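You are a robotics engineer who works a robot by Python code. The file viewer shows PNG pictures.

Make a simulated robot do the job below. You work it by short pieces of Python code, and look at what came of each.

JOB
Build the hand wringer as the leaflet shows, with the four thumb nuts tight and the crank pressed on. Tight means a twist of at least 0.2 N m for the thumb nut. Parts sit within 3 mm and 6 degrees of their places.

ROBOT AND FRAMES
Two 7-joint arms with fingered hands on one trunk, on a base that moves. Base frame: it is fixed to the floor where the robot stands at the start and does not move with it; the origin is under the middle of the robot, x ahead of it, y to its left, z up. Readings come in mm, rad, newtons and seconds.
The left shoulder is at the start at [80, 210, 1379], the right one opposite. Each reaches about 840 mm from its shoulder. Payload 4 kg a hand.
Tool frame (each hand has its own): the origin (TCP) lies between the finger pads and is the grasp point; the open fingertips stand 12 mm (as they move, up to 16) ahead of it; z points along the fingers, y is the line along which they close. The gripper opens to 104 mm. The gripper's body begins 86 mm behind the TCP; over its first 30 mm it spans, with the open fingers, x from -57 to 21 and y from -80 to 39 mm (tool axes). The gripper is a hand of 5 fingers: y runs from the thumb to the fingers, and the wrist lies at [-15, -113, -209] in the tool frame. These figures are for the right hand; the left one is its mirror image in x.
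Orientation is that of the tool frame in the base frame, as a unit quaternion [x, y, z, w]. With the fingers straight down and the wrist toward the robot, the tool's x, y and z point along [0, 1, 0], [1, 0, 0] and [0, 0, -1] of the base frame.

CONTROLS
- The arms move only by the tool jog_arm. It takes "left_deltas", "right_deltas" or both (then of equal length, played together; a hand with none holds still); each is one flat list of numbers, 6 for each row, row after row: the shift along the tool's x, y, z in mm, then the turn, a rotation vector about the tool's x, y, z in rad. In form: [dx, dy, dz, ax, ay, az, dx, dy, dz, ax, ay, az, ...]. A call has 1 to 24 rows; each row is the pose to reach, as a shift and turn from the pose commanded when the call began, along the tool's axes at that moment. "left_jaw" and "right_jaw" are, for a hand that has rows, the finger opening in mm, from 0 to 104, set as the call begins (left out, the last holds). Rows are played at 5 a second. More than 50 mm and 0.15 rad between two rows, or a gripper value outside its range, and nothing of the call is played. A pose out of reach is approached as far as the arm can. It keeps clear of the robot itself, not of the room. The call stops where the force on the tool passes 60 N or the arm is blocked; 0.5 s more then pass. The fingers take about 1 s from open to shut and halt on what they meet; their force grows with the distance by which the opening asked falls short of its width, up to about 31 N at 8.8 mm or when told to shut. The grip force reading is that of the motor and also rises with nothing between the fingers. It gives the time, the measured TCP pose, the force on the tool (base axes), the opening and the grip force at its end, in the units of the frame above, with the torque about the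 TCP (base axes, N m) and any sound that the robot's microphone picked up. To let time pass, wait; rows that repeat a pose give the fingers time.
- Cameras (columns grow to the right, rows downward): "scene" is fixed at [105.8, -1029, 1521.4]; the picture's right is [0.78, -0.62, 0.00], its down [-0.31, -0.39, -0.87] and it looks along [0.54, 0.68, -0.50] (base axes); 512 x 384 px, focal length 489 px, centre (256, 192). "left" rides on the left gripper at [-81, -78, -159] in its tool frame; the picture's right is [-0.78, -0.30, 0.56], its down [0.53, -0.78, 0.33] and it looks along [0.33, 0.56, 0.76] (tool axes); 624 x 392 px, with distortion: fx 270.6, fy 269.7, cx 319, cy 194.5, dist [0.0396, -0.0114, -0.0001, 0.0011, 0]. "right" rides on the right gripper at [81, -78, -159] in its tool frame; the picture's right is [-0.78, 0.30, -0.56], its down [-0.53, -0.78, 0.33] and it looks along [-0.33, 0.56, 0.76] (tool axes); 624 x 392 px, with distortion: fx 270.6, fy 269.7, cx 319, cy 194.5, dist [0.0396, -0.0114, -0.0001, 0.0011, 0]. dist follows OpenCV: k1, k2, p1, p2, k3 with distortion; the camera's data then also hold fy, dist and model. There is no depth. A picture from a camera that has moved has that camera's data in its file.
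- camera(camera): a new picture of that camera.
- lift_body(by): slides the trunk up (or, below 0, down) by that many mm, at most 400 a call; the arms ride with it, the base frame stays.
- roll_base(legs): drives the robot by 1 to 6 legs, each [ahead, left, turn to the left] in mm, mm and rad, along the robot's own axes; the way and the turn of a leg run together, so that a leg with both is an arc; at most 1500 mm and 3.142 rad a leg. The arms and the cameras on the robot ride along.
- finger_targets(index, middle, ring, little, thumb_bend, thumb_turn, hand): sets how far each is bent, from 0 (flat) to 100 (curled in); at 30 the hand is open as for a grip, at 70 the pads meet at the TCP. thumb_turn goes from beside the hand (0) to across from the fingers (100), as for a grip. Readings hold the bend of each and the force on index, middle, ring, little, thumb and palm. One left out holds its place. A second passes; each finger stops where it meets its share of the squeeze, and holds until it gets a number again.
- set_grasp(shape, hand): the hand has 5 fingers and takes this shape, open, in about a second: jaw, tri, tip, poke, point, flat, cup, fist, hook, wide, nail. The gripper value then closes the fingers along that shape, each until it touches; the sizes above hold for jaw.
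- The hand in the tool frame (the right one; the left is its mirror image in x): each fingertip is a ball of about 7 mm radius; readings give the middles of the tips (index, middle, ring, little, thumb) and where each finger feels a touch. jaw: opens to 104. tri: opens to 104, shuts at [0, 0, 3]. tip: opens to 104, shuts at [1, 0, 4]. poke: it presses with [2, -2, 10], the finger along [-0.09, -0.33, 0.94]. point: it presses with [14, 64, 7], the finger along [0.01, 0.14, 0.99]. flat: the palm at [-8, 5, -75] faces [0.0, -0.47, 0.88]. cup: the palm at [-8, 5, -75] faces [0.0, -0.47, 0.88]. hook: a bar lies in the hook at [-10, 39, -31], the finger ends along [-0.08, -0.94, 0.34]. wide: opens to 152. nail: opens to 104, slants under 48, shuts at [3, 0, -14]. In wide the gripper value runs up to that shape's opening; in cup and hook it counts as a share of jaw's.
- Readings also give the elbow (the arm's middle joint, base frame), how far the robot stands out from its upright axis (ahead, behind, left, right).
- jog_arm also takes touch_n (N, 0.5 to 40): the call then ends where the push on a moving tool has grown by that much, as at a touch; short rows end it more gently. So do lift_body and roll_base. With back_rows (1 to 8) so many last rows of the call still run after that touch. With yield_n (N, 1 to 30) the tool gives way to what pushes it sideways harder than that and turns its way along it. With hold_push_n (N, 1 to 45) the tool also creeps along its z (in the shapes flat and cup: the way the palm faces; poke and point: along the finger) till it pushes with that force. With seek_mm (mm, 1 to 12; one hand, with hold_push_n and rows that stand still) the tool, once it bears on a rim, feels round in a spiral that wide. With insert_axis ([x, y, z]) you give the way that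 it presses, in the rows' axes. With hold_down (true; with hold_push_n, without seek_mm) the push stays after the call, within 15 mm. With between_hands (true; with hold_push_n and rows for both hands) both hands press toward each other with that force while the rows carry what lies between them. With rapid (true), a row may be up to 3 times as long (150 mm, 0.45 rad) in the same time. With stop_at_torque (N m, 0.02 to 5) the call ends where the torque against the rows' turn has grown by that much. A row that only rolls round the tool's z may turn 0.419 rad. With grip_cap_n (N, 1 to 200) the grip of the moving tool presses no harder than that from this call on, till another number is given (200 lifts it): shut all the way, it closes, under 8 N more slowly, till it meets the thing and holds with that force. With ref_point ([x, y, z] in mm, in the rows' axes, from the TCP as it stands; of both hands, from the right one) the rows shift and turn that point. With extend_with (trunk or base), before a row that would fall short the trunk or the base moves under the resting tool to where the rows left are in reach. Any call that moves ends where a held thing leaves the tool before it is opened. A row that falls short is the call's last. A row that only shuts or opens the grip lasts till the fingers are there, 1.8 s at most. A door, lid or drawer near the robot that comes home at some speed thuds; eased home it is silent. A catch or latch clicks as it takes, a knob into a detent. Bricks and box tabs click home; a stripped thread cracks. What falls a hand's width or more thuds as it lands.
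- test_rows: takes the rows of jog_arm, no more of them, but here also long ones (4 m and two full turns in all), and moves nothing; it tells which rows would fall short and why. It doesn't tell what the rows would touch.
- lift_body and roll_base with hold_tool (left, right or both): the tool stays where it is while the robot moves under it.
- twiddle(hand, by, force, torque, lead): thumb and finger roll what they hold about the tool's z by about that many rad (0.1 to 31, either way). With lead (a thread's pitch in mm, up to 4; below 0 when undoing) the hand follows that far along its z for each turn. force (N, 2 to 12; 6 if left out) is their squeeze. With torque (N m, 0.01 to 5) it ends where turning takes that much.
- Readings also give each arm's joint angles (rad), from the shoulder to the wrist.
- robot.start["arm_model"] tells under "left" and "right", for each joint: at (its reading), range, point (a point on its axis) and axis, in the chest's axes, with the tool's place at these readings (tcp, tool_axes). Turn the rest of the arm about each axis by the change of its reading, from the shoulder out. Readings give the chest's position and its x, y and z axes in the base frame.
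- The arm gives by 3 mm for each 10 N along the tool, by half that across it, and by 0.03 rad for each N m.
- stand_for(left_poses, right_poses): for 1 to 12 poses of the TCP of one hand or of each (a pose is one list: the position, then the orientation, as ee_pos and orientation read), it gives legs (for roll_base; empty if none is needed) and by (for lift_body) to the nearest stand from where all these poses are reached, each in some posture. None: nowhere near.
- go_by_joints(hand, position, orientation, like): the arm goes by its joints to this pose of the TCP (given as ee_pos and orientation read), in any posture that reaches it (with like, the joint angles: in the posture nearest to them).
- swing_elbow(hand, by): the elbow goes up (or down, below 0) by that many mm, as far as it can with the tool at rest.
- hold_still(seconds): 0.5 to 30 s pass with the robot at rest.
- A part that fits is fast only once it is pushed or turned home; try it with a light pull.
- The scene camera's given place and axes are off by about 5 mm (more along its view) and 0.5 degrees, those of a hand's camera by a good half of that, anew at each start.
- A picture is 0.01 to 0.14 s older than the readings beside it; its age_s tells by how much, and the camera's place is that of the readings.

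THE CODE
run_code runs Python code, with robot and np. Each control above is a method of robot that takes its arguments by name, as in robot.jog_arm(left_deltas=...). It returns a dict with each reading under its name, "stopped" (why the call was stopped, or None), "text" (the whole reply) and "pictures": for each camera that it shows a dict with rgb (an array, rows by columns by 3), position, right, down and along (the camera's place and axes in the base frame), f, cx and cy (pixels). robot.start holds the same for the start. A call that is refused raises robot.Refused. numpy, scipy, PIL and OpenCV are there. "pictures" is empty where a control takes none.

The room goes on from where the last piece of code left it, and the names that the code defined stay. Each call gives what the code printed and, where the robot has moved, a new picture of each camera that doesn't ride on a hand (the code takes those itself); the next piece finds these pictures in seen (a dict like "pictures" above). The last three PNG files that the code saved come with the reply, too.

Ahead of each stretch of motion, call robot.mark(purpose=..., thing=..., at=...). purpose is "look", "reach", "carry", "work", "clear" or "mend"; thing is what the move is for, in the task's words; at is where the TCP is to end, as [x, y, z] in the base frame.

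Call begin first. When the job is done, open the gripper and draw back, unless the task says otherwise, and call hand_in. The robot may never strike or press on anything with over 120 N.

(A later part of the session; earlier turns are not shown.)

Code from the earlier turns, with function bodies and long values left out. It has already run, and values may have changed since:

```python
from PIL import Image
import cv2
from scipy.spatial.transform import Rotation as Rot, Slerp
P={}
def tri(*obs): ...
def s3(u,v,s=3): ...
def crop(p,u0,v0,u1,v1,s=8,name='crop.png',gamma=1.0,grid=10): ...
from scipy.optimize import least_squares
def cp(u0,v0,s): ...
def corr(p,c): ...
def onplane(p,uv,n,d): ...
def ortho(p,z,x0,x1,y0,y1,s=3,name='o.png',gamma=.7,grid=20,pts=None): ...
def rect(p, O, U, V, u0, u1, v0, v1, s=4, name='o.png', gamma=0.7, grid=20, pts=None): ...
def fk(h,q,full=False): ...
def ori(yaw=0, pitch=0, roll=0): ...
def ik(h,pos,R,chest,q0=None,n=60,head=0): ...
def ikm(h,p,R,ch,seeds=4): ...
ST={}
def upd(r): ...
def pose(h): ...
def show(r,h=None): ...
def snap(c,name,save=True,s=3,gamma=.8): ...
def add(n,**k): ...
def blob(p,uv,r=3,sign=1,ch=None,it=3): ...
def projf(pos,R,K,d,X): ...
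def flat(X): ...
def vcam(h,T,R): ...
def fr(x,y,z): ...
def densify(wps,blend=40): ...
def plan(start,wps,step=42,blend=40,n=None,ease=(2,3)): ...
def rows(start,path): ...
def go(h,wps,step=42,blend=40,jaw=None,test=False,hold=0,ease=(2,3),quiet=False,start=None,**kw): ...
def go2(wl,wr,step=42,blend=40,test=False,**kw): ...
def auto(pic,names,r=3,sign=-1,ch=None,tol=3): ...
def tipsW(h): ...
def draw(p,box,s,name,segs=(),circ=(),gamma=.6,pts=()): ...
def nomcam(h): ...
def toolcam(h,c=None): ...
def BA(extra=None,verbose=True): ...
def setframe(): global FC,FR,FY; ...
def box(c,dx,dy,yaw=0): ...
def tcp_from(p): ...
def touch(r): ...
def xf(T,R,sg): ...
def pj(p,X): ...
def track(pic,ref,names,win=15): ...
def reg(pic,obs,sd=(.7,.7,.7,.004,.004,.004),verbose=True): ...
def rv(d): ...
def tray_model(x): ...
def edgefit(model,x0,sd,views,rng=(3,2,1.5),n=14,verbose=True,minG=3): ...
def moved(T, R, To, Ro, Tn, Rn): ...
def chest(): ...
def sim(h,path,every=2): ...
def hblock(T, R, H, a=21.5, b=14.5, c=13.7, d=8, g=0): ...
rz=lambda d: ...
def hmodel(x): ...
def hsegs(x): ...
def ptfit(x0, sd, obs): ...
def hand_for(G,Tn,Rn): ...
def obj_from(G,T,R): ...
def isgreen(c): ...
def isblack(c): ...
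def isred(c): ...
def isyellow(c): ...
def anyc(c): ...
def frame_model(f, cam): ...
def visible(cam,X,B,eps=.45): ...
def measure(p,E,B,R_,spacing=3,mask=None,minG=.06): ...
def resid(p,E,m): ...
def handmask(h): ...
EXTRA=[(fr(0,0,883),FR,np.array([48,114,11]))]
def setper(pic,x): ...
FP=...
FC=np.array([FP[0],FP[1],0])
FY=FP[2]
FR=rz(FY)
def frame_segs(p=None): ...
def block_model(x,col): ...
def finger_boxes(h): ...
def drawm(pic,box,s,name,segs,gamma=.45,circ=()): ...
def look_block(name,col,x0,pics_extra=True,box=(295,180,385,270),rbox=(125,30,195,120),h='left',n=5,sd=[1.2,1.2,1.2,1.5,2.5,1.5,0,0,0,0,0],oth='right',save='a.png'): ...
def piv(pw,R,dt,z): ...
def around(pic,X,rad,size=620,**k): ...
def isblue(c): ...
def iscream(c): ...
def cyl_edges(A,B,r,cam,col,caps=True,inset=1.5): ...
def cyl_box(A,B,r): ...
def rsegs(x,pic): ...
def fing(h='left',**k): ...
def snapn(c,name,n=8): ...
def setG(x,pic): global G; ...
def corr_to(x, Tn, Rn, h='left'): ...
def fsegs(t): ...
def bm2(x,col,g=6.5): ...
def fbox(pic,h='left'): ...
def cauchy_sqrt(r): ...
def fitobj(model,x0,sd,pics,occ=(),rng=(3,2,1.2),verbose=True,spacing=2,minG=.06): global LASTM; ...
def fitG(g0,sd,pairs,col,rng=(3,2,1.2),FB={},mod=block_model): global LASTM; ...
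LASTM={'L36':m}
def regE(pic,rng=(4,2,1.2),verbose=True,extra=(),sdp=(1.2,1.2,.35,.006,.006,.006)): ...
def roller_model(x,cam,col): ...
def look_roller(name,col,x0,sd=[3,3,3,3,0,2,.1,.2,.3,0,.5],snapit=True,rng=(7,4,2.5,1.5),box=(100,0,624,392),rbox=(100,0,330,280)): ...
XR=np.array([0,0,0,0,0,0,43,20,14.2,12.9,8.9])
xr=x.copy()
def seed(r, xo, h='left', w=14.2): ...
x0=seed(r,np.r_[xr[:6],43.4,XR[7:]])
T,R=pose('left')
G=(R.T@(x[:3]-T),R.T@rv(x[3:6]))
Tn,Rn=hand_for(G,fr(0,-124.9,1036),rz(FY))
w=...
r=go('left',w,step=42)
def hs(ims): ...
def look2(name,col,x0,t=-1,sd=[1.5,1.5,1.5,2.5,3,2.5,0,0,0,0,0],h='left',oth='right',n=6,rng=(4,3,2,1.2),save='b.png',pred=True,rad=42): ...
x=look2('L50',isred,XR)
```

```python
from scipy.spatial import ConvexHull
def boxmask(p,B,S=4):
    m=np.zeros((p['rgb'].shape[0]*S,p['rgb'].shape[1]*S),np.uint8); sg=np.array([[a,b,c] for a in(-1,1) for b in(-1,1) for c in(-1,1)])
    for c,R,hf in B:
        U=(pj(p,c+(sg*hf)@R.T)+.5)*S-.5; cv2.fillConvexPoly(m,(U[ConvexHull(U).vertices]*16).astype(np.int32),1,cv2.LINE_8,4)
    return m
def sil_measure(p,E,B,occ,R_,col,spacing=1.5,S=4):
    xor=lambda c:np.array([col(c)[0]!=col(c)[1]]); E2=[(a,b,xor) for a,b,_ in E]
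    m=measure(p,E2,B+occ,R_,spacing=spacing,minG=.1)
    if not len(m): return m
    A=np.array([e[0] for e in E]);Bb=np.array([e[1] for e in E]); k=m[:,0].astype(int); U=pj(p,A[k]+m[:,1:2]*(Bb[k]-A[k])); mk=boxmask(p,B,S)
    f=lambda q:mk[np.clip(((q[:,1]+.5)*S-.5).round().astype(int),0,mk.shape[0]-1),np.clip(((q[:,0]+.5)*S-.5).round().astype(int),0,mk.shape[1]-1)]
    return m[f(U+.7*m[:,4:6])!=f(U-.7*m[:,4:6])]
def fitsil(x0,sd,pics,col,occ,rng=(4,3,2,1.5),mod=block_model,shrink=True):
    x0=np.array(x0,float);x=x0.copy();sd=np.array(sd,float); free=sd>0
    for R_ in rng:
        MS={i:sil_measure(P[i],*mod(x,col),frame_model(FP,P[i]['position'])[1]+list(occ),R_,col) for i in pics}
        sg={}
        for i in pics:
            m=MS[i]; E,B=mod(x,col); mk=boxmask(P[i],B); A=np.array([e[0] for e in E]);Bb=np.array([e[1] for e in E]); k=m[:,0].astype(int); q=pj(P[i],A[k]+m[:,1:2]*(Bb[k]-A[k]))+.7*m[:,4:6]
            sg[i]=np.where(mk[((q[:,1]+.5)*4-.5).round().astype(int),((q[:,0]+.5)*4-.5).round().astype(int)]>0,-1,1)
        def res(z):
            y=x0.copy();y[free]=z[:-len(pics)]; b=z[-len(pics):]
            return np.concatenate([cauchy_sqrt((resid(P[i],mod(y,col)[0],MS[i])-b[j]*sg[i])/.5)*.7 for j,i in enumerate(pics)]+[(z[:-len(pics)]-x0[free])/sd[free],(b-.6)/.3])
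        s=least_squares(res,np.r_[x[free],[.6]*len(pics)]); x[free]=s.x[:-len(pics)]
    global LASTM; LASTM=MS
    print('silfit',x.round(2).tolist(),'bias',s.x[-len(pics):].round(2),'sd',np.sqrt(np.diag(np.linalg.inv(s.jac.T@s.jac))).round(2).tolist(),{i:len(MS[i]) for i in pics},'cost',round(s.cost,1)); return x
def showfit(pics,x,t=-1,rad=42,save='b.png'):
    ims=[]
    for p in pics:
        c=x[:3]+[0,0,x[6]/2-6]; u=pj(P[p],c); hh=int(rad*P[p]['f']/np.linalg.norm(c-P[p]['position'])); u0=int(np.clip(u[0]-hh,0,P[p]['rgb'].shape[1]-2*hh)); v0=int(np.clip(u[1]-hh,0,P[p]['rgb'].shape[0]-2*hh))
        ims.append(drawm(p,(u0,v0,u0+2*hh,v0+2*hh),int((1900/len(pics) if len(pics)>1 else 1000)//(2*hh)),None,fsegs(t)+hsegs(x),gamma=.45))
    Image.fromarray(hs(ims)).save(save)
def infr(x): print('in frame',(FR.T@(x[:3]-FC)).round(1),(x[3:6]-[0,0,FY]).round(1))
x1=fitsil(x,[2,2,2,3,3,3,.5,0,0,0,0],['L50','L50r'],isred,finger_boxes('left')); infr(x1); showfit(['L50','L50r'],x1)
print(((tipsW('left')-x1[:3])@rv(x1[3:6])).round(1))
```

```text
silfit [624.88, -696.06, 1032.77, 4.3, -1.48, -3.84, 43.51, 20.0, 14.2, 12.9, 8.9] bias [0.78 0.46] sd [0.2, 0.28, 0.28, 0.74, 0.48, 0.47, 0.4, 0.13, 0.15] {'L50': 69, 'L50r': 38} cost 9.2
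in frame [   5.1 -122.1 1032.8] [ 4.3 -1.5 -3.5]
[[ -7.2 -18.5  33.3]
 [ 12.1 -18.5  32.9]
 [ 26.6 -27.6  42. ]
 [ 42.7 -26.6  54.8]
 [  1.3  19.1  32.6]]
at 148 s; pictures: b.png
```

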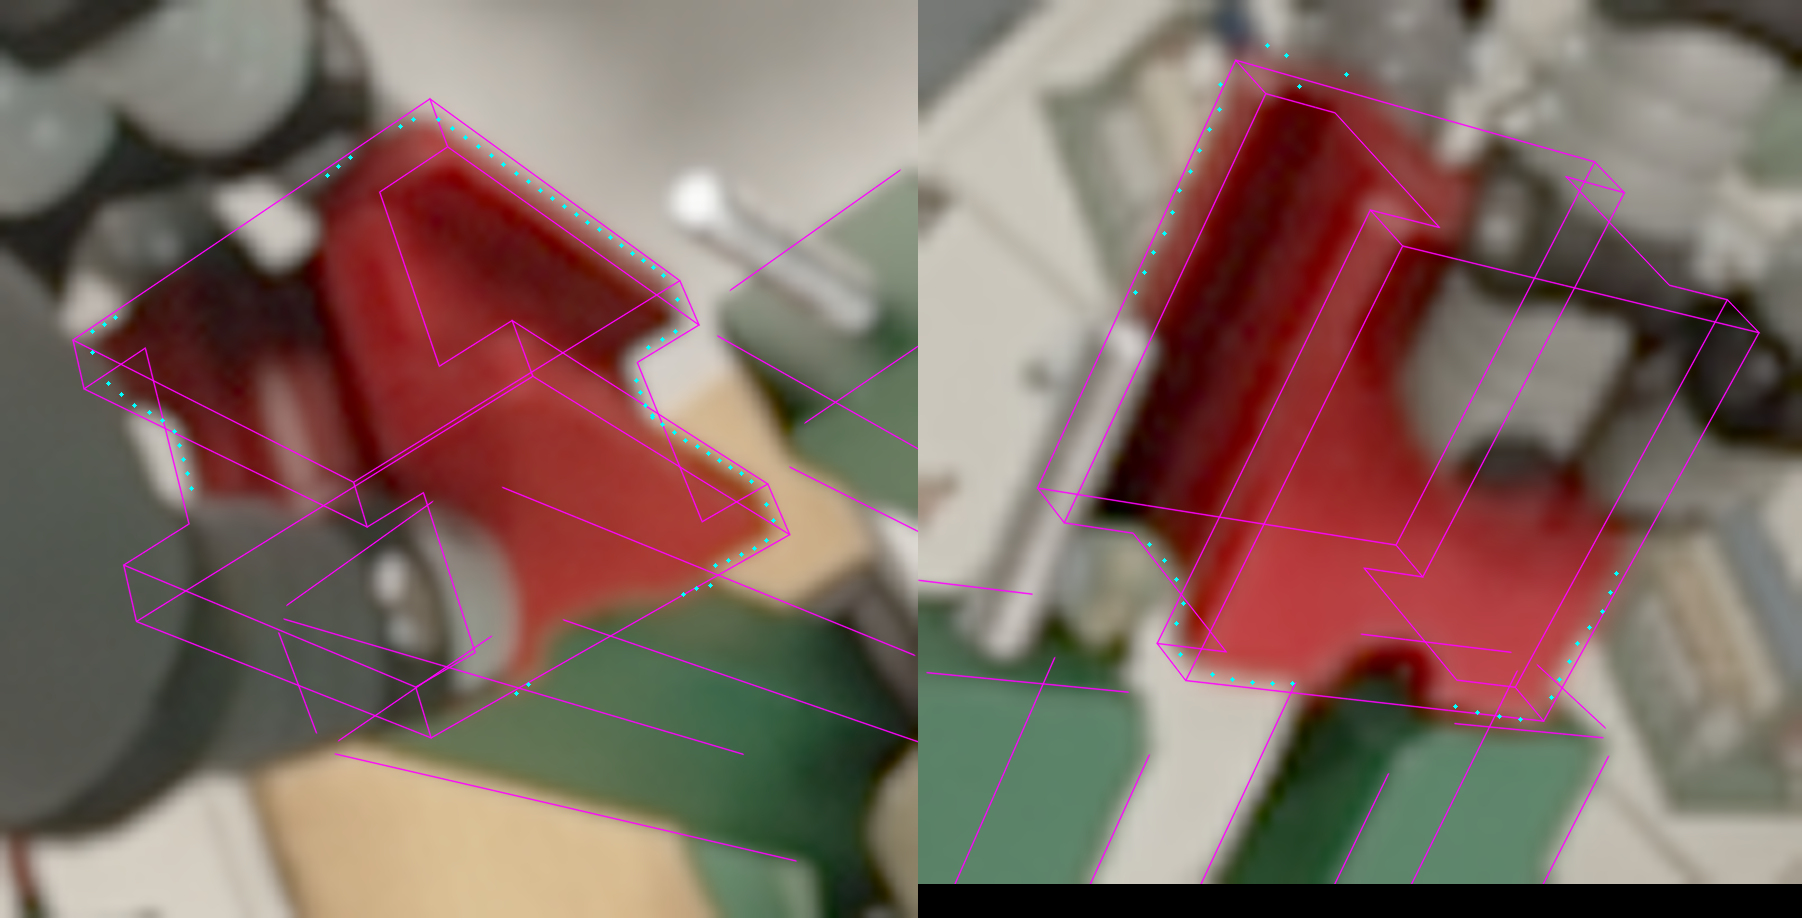

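```python
def look3(name,col,x0,t=-1,sd=[1.5,1.5,1.5,2,2,2,0,0,0,0,0],h='left',oth='right',n=5,rng=(4,3,2,1.5),save='b.png',rad=42,mod=block_model):
    x=np.array(x0,float); snapn(h,name,n)
    def pr():
        To,Ro=obj_from(G,*tcp_from(P[name])); x[:3]=To; x[3:6]=np.degrees(Rot.from_matrix(Ro).as_rotvec())
    pr(); ob=finger_boxes(h)+[(x[:3]+[0,0,x[6]/2],rv(x[3:6]),np.array([22,16,x[6]/2+2]))]
    regE(name,rng=(6,4,2,1.2),extra=ob); pics=[name]
    if oth: snapn(oth,name+'r',n); regE(name+'r',extra=ob,verbose=False); pics.append(name+'r')
    pr(); print('pred',end=' '); infr(x)
    x=fitsil(x,sd,pics,col,finger_boxes(h)+EXTRA,rng=rng,mod=mod); infr(x); showfit(pics,x,t,rad,save)
    T,R=tcp_from(P[name]); print('tips in block',((T+np.array(ST[h+'_fingertips'])[[0,1,4]]@R.T-x[:3])@rv(x[3:6])).round(1).tolist()); return x
x=x1.copy(); x[3:6]=[4.0,-1.7,-3.6]; setG(x,'L50')
Tn,Rn=corr_to(x,fr(0,-124.9,1031.8),rz(FY))
r=go('left',[(Tn,Rn)],step=4,touch_n=3,ease=(0,0)); touch(r)
x=look3('L51',isred,XR)
```

```text
t 149.5 stopped: None
  left pos [618.9, -691.2, 1068.9] F [0.4, -0.2, -0.3] T [0.04, 0.0, -0.03] w 24.0 gf 11.6 ff [4.2, 8.2, 0.0, 0.0, 12.3, 0.0] elbow [361.0, -458.3, 1204.3]
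  err [-0.6  0.5 -2.2] [ 0.13  0.54 -0.17]
   ['left_touch: [[-6.9, 20.4, 7.4], [12.9, 20.8, 9.2], -, -, [2.7, -7.6, 5.3]]'] 
L51 n 70 mad 0.46 [0.3417, -0.4778, -0.0152, -0.0, -0.0018, -0.0019] tcp shift [-0.8 -0.2 -0.2]
pred in frame [  -0.7 -124.6 1029.3] [ 0.1  0.6 -0.3]
silfit [618.74, -698.09, 1029.76, 0.62, 1.22, -0.77, 43.4, 20.0, 14.2, 12.9, 8.9] bias [0.82 0.32] sd [0.26, 0.3, 0.23, 0.67, 0.55, 0.55, 0.14, 0.16] {'L51': 66, 'L51r': 35} cost 14.0
in frame [  -1.  -124.2 1029.8] [ 0.6  1.2 -0.5]
tips in block [[-8.1, -18.4, 33.3], [11.2, -18.5, 33.1], [0.6, 19.1, 32.6]]
at 150 s; pictures: scene, b.png
```

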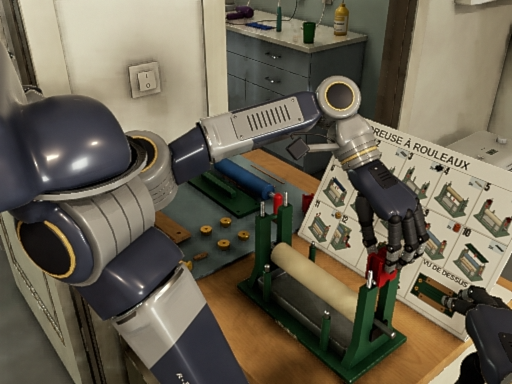

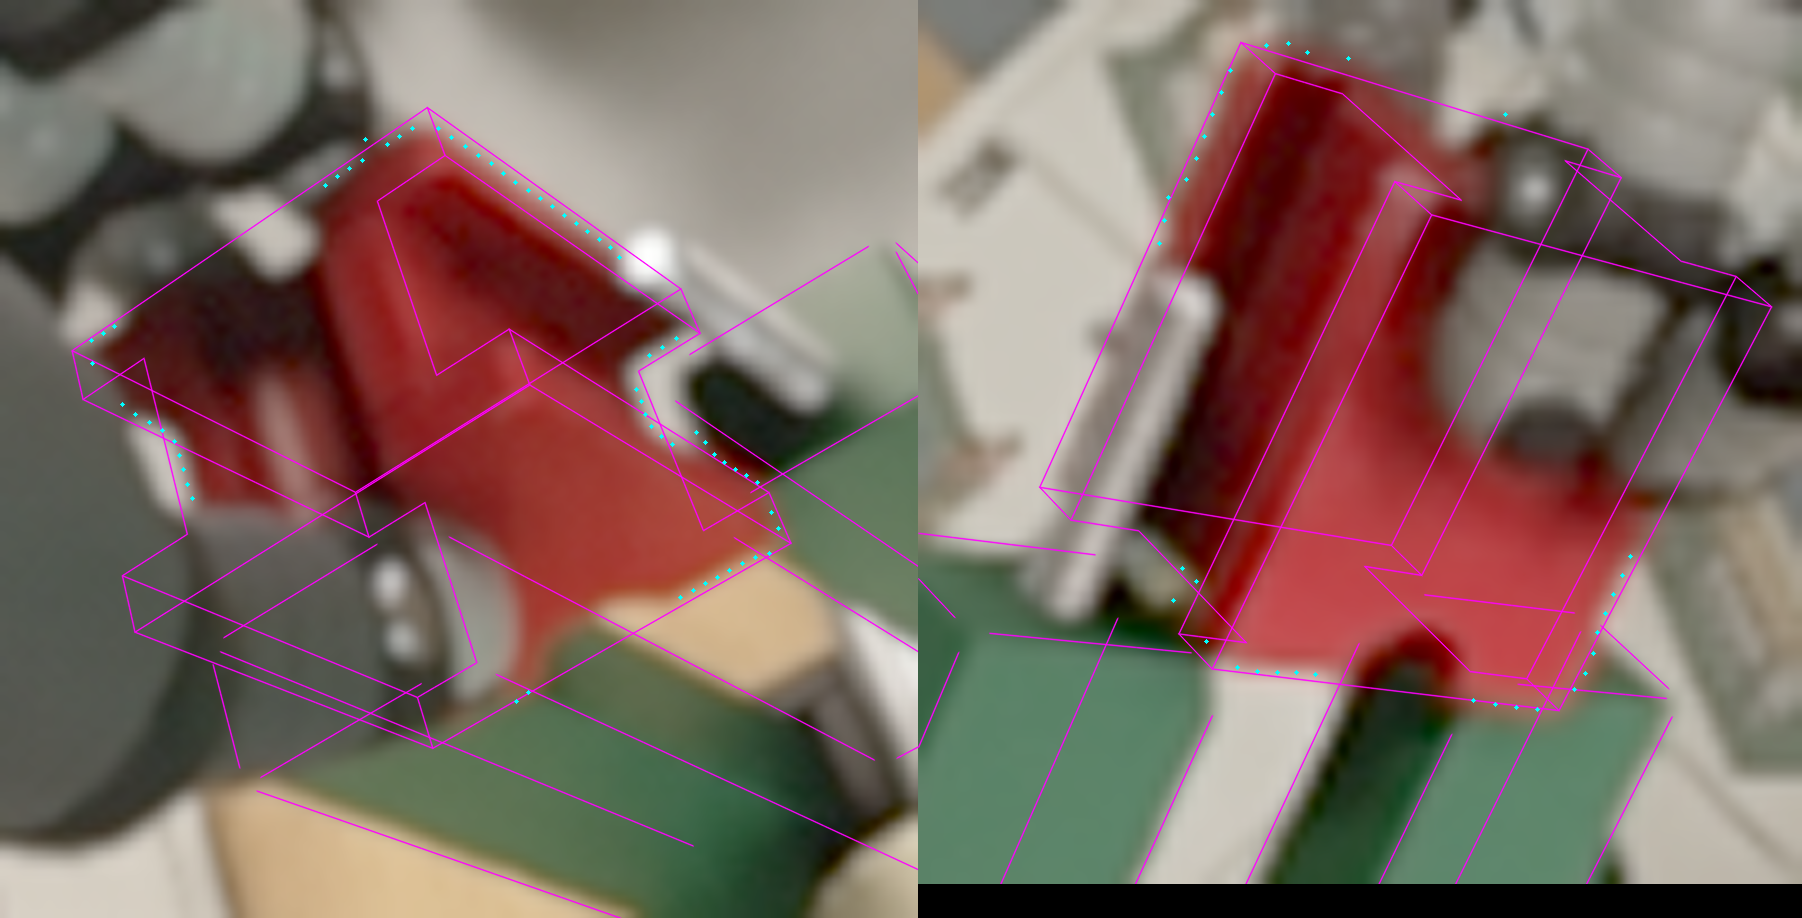

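```python
setG(x,'L51'); xs=x.copy(); xs[3:6]=[.3,.6,FY-.2]
Tn,Rn=corr_to(xs,fr(-.2,-124.8,951),rz(FY))
r=go('left',[(Tn+[0,0,78],Rn,.5),(Tn,Rn)],step=5,touch_n=3.5,ease=(1,0)); touch(r)
snapn('left','L52',4); snapn('right','L52r',4); regE('L52r',extra=finger_boxes('left'),verbose=False)
To,Ro=obj_from(G,*pose('left')); x0=np.r_[To,np.degrees(Rot.from_matrix(Ro).as_rotvec()),XR[6:]]; infr(x0)
Image.fromarray(hs([draw(P['L52'],(250,130,450,330),4.5,None,gamma=.45,segs=hsegs(x0)),draw(P['L52r'],(170,70,330,260),5,None,gamma=.45,segs=hsegs(x0))])).save('a.png')
```

```text
t 150.7 stopped: stopped in row 3 (left hand): the force on the tool changed by as much as was asked; the commanded pose now lies on the row's line, as far along as the tool got
  left pos [619.2, -692.5, 1068.2] F [-0.1, -1.4, 1.3] T [0.0, 0.05, 0.0] w 24.0 gf 12.6 ff [4.4, 8.4, 0.1, 0.0, 12.5, 0.0] elbow [358.9, -457.9, 1202.1]
  err [-0.1 -0.9 78.1] [ 0.29 -0.43 -0.15]
   ['left_touch: [[-7.2, 20.2, 6.9], [13.3, 20.6, 9.4], -, -, [1.0, -7.0, 4.2]]'] 
noise 5.97
noise 5.25
in frame [   0.4 -125.5 1028.9] [ 0.5  0.4 -0.2]
at 151 s; pictures: scene, a.png
```

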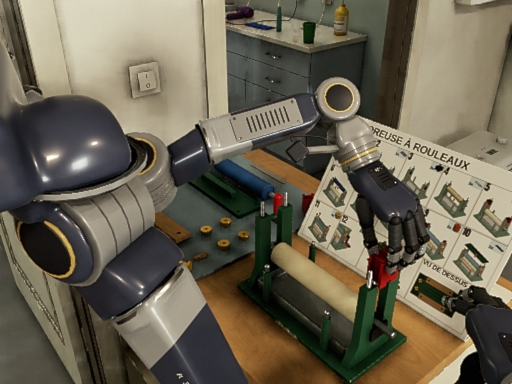

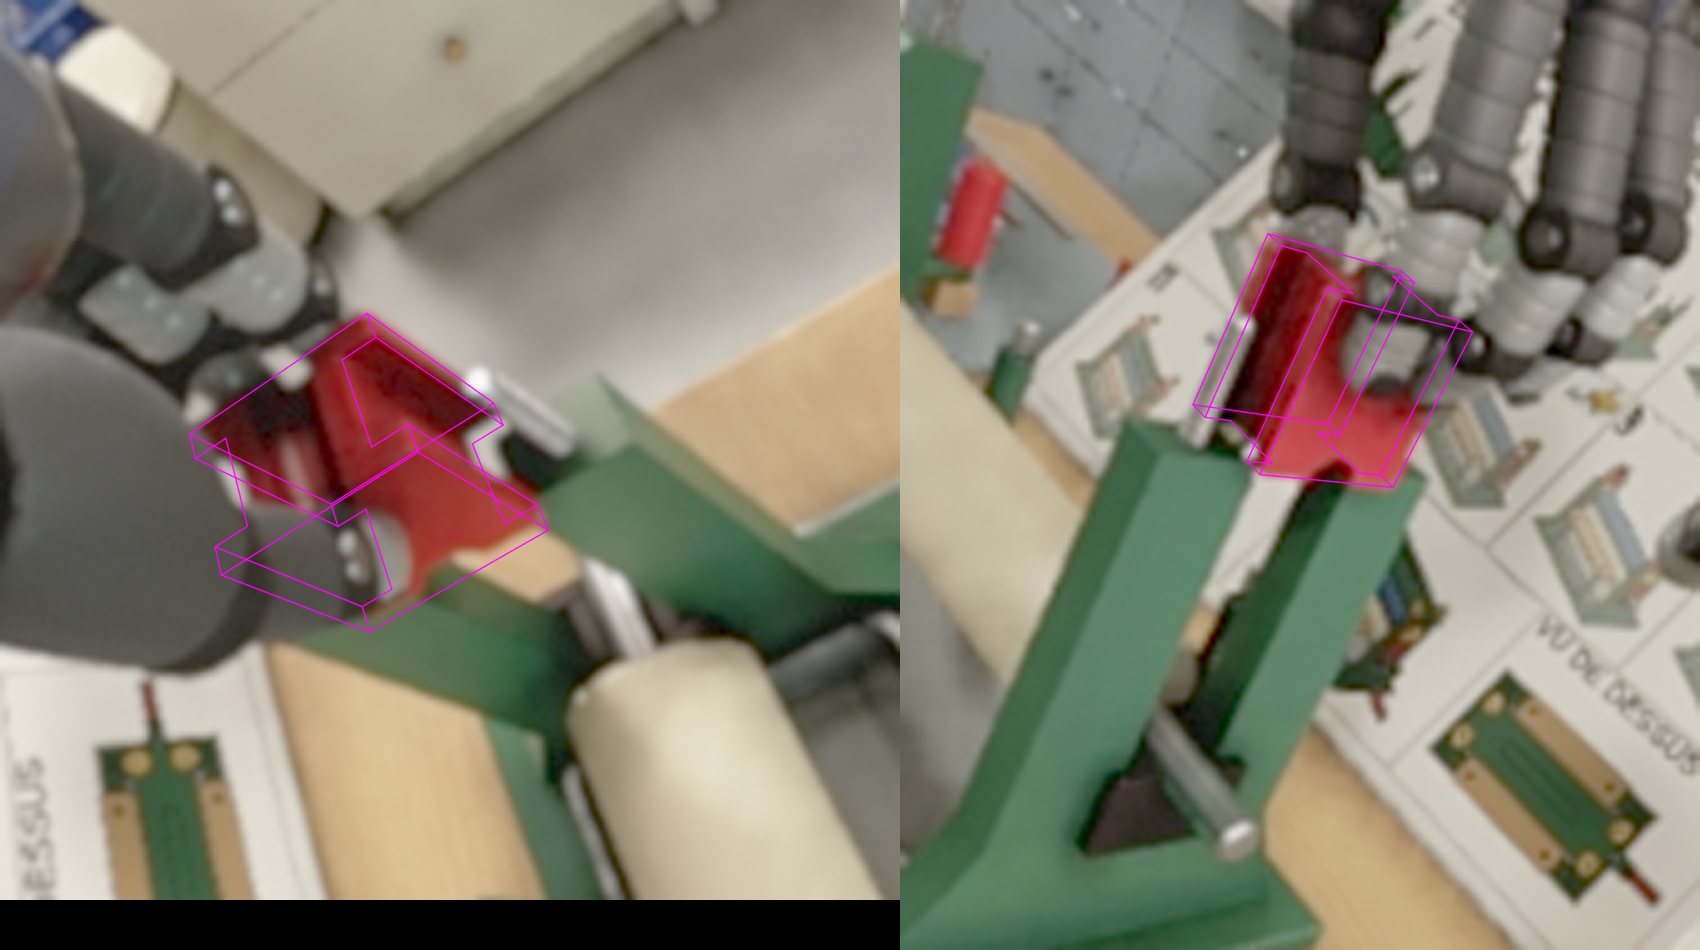

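```python
x=look3('L53',isred,XR,n=8)
E,B=frame_model(FP,P['L53']['position']); m=regE('L53',extra=finger_boxes('left')+[(x[:3]+[0,0,22],rv(x[3:6]),np.array([22,16,24]))]); LASTM={'L53':m}
drawm('L53',(310,190,450,330),8,'a.png',fsegs(-1)+hsegs(x),gamma=.5);
```

```text
noise 5.38
L53 n 76 mad 0.4 [0.6111, 0.4484, 0.0182, 0.0019, 0.001, -0.0012] tcp shift [ 0.2  0.7 -0.5]
noise 5.03
pred in frame [  -0.2 -125.3 1029.4] [ 0.5  0.2 -0.2]
silfit [619.61, -699.59, 1028.72, 1.03, 0.48, -0.26, 43.4, 20.0, 14.2, 12.9, 8.9] bias [0.84 0.21] sd [0.29, 0.33, 0.28, 0.86, 0.58, 0.61, 0.14, 0.17] {'L53': 58, 'L53r': 33} cost 12.7
in frame [  -0.2 -125.7 1028.7] [1.  0.5 0.1]
tips in block [[-9.4, -18.0, 34.6], [11.0, -17.9, 34.0], [1.3, 19.7, 34.2]]
L53 n 72 mad 0.38 [0.2735, 0.5409, 0.0251, 0.0006, -0.0009, -0.0045] tcp shift [ 0.1  0.6 -0.5]
at 151 s; pictures: b.png, a.png
```

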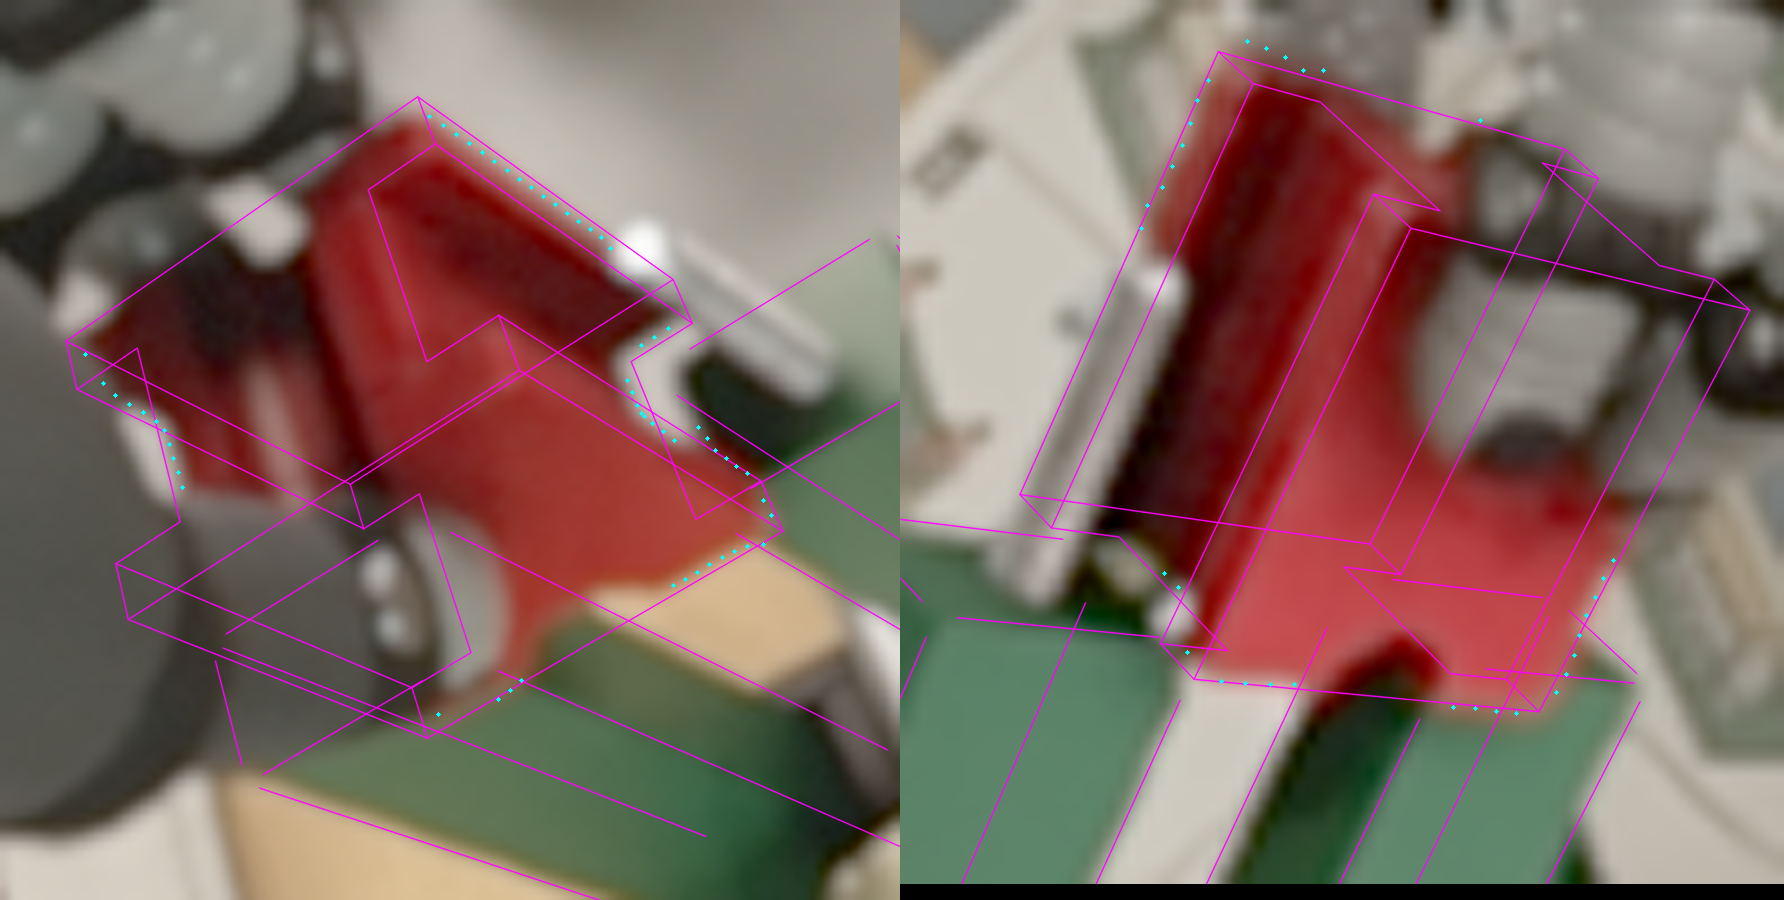

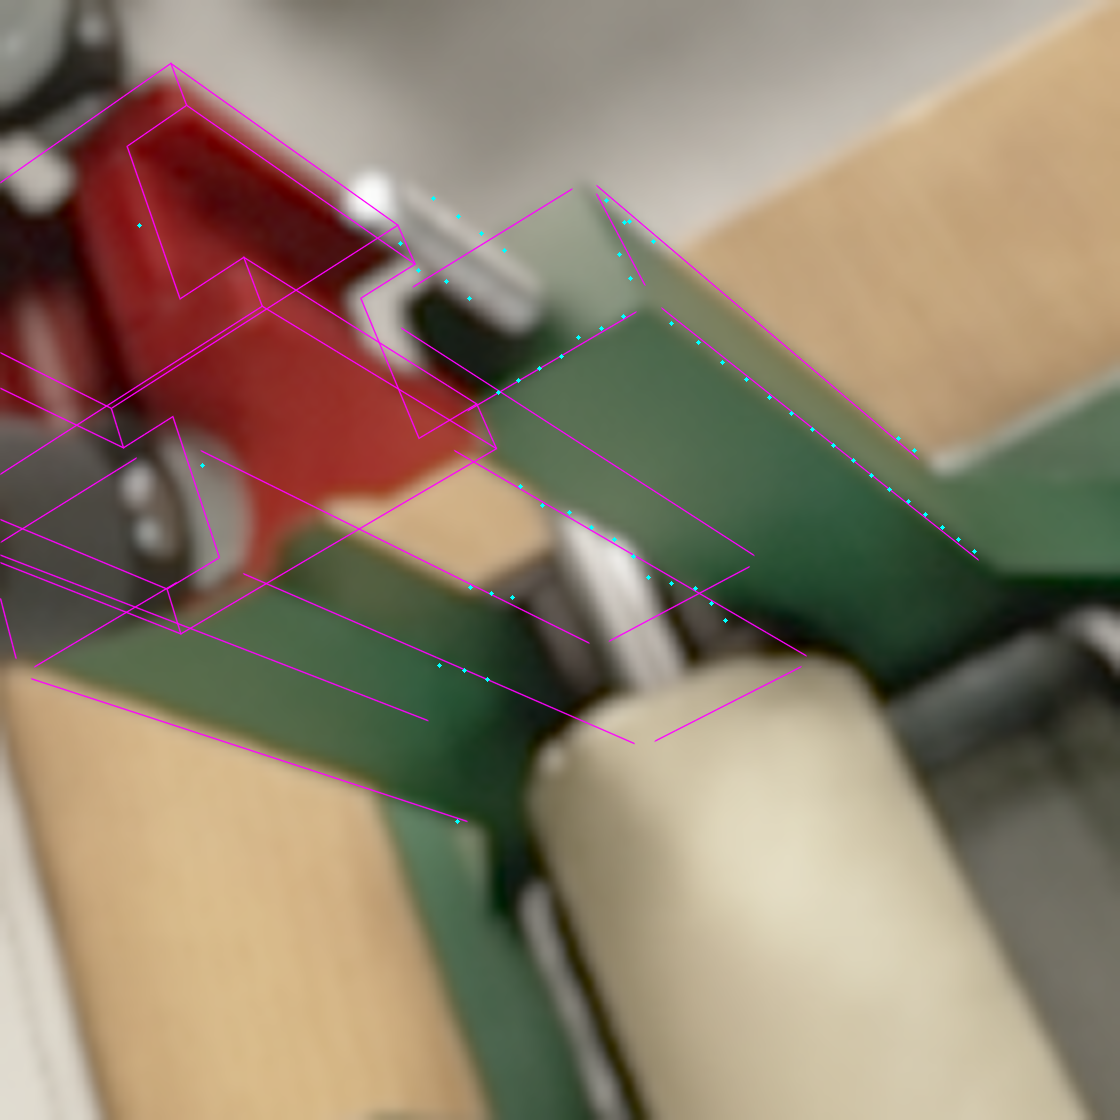

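```python
T,R=pose('left')
pth=[(T+[0,.8,.3],R),(T+[0,1.3,0],R),(T+[0,1.3,-1.5],R),(T+[0,1.2,-4],R),(T+[0,1.1,-8],R),(T+[0,1.1,-12],R)]
r=upd(robot.jog_arm(left_deltas=rows((T,R),pth),touch_n=4)); show(r,'left'); touch(r)
To,Ro=obj_from(G,*pose('left')); infr(np.r_[To,np.degrees(Rot.from_matrix(Ro).as_rotvec())])
```

```text
t 152.4 stopped: None
  left pos [618.8, -691.9, 1055.1] F [-0.1, 0.0, -1.2] T [0.01, 0.01, 0.0] w 24.0 gf 12.2 ff [4.2, 8.0, 0.0, 0.0, 12.5, 0.1] elbow [356.4, -456.7, 1195.3]
   ['left_touch: [[-6.4, 21.9, 7.2], [12.5, 21.2, 8.7], -, -, [1.8, -7.1, 4.5]]'] 
in frame [   0.  -124.9 1015.8] [ 0.5  0.4 -0.2]
at 152 s; pictures: scene
```

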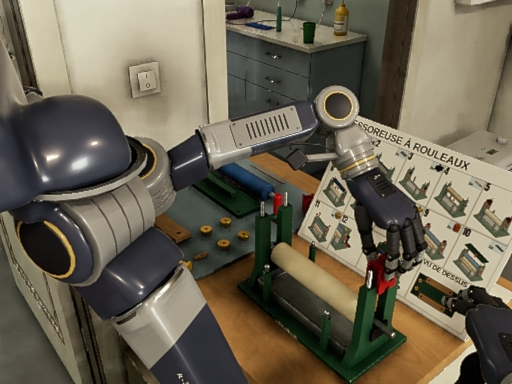

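```python
T,R=pose('left')
r=go('left',[(T+[0,0,-64],R)],step=5,touch_n=5,ease=(0,0)); touch(r)
snapn('left','L54',3); snapn('right','L54r',3); regE('L54r',extra=finger_boxes('left'),verbose=False)
To,Ro=obj_from(G,*pose('left')); x0=np.r_[To,np.degrees(Rot.from_matrix(Ro).as_rotvec()),XR[6:]]; infr(x0)
Image.fromarray(hs([draw(P['L54'],(230,110,450,330),4.5,None,gamma=.45,segs=hsegs(x0)),draw(P['L54r'],(170,70,330,260),5,None,gamma=.45,segs=hsegs(x0))])).save('a.png')
```

```text
t 155.4 stopped: None
  left pos [618.6, -691.3, 991.3] F [-0.1, 0.8, 0.3] T [0.04, -0.02, 0.01] w 24.0 gf 12.7 ff [4.2, 8.0, 0.0, 0.0, 12.5, 0.0] elbow [354.2, -446.5, 1163.8]
  err [-0.2  0.6  0.2] [0. 0. 0.]
   ['left_touch: [[-7.0, 20.8, 7.8], [13.3, 20.9, 9.4], -, -, [2.2, -7.5, 5.2]]'] 
noise 8.22
noise 4.04
in frame [  -0.2 -124.3  952. ] [ 0.5  0.4 -0.2]
at 155 s; pictures: scene, a.png
```

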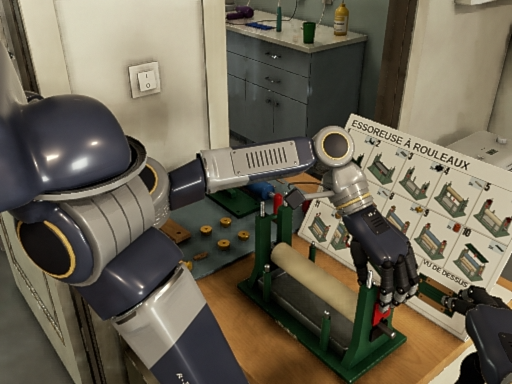

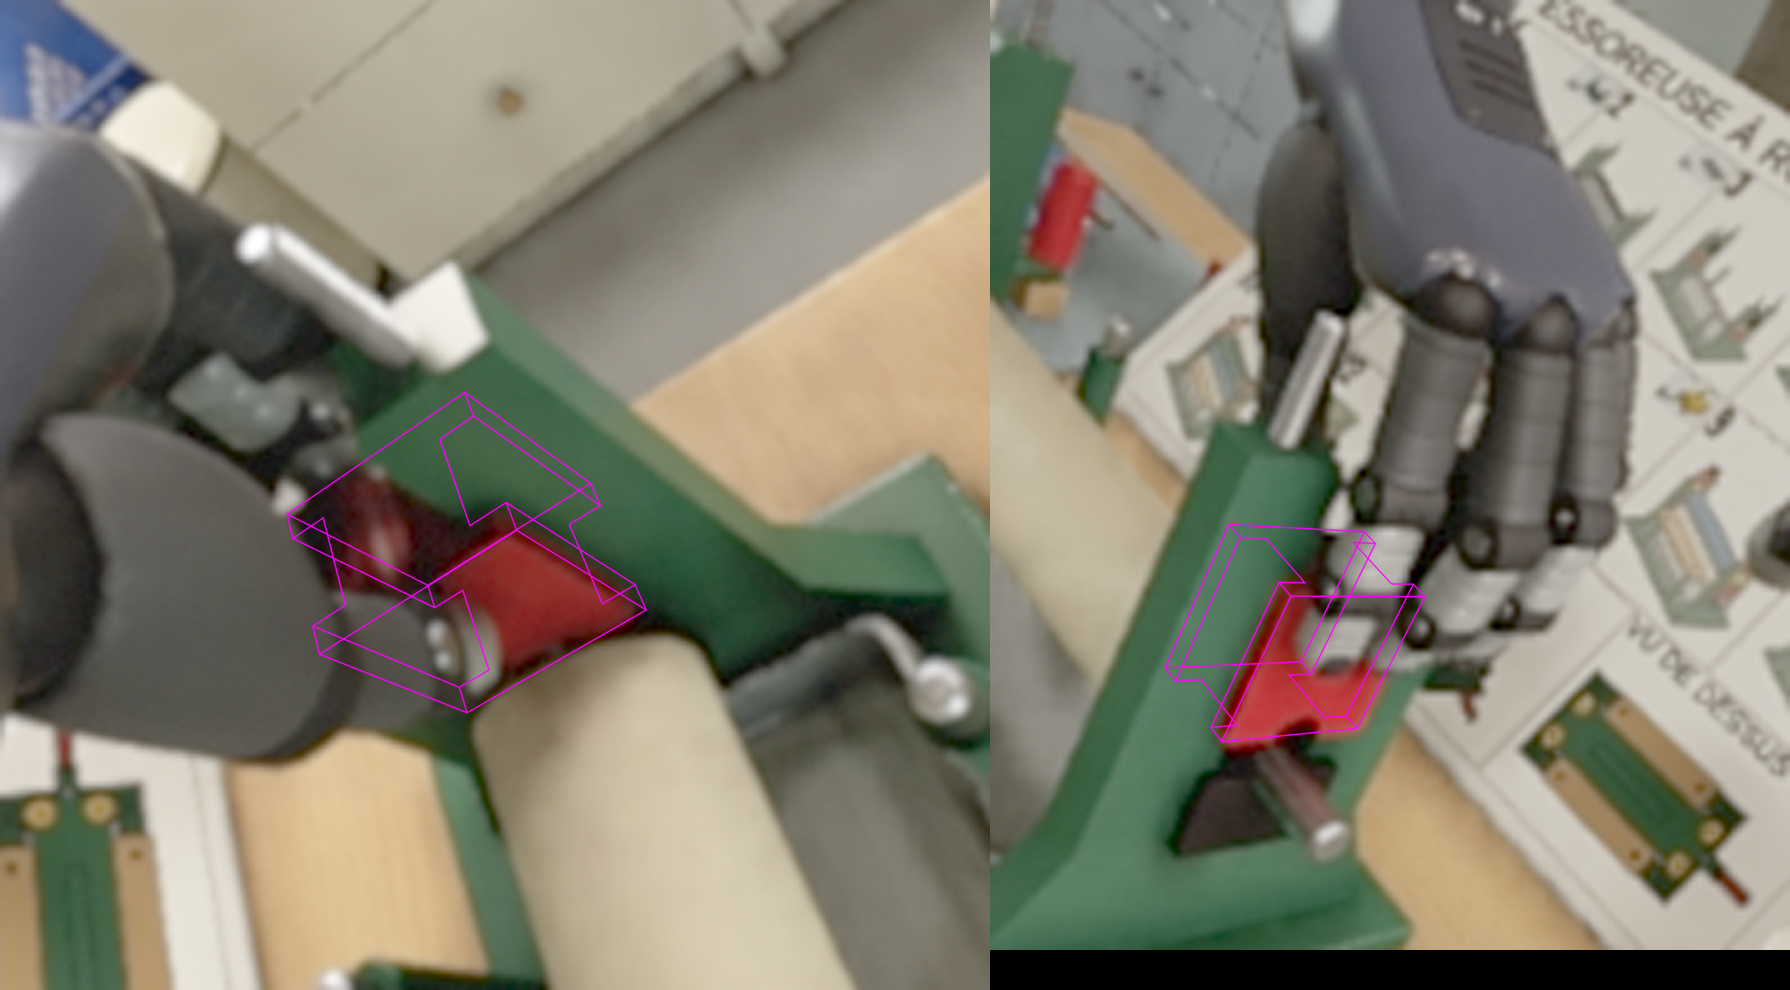

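```python
T,R=pose('left')
r=go('left',[(T+[0,-.3,-7],R)],step=3.5,touch_n=2.5,ease=(0,0)); touch(r)
robot.mark(purpose='clear',thing='red bearing block',at=(T+[0,0,100]).round().tolist())
r=upd(robot.jog_arm(left_deltas=[0]*6,left_jaw=54)); show(r,'left'); touch(r); print(r['left_shape'],r['left_fingertips'])
snapn('right','R18',4); regE('R18',extra=finger_boxes('left'),verbose=False)
x0=np.r_[fr(0,-124.9,938.6),0,0,FY,XR[6:]]
draw(P['R18'],(180,150,290,260),9,'a.png',gamma=.45,segs=hsegs(x0));
T,R=pose('left'); xr2=np.r_[851.3,-321,867.8,0,0,60.8,XR[6:]]
Rg=ori(xr2[5]-90,0,-8); pcR=np.array([1.5,.8,4.5]); Tg=xr2[:3]+[0,0,33.5]-Rg@pcR
w=[(T+[0,0,118],R,35),(np.array([640,-480,1112.]),ori(-62,0,-3),60),(np.array([770,-310,1075.]),ori(-33,2,-8),60),(Tg+[-3,6,90],Rg,30),(Tg+[0,0,38],Rg)]
go('left',w,step=42,test=True); print(ikm('left',Tg,Rg,chest())[1:])
```

```text
t 156.3 stopped: None
  left pos [617.9, -693.0, 984.3] F [0.6, 0.0, -1.1] T [0.01, -0.02, 0.01] w 24.0 gf 12.3 ff [4.3, 8.1, 0.0, 0.0, 12.5, 0.0] elbow [352.5, -445.3, 1160.2]
  err [-0.7 -1.4  0. ] [0. 0. 0.]
   ['left_touch: [[-6.8, 20.6, 6.7], [12.7, 21.5, 9.1], -, -, [2.2, -7.0, 5.7]]'] 
t 157.0 stopped: None
  left pos [617.6, -693.1, 984.4] F [0.4, 0.0, -0.5] T [-0.04, -0.04, -0.02] w 0.0 gf 0.1 ff [0.1, 0.0, 0.0, 0.0, 0.1, 0.1] elbow [352.5, -445.3, 1160.2]
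   [] 
jaw [[-8.1, 27.4, 8.4], [12.9, 26.2, 9.4], [26.5, 37.1, 1.2], [42.8, 39.4, -11.7], [3.0, -15.2, 5.0]]
noise 6.32
19 rows; every row is in reach
left fingertips at the last pose, as now bent (base frame): [[878.0, -343.0, 939.0], [889.0, -329.0, 937.0], [914.0, -325.0, 938.0], [917.0, -307.0, 952.0], [822.0, -304.0, 939.0]]
(np.float64(3.251557806599195e-13), np.float64(0.4941472734636002), array([ 472.33229502, -233.19534943, 1095.8622465 ]))
at 157 s; pictures: scene, a.png
```

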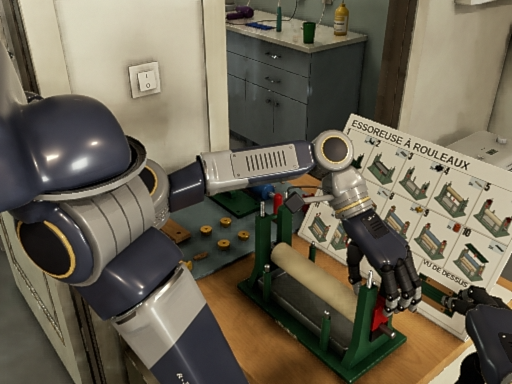

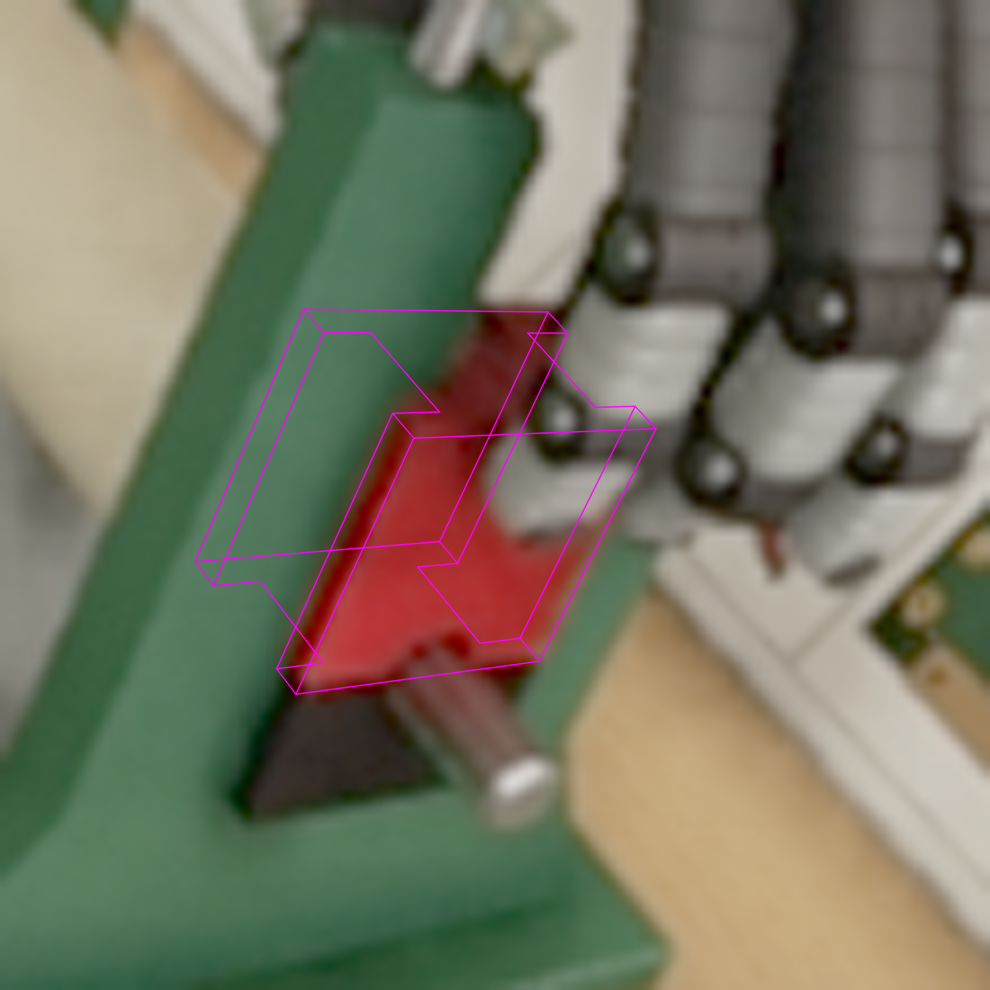

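```python
EXTRA.append((fr(0,-124.9,960.5),FR,np.array([21,15,22.5])))
sg=[[(771,-369,861),(912,-369,1098)]]
a=draw(P['L23'],(300,0,624,300),3,None,gamma=.5,segs=sg+hsegs(xr2)); b=draw(P['L44'],(100,0,424,300),3,None,gamma=.5,segs=sg)
Image.fromarray(hs([a,b])).save('a.png')
# hand points against the leaflet edge at the grasp and above it
for dz in(0,40,90):
    for nm,q in(('idxDIP',(-6,45,-4)),('idxPIP',(-6,50,-29)),('idxMCP',(-12,35,-68)),('cam',(-81,-78,-159)),('back',(-20,0,-130))):
        print(dz,nm,(Tg+[0,0,dz]+Rg@np.array(q)).round(),end='; ')
    print()
```

```text
0 idxDIP [ 887. -348.  911.]; 0 idxPIP [ 893. -347.  936.]; 0 idxMCP [ 880. -341.  975.]; 0 cam [ 754. -334. 1075.]; 0 back [ 849. -323. 1037.]; 
40 idxDIP [ 887. -348.  951.]; 40 idxPIP [ 893. -347.  976.]; 40 idxMCP [ 880. -341. 1015.]; 40 cam [ 754. -334. 1115.]; 40 back [ 849. -323. 1077.]; 
90 idxDIP [ 887. -348. 1001.]; 90 idxPIP [ 893. -347. 1026.]; 90 idxMCP [ 880. -341. 1065.]; 90 cam [ 754. -334. 1165.]; 90 back [ 849. -323. 1127.];
at 157 s; pictures: a.png
```

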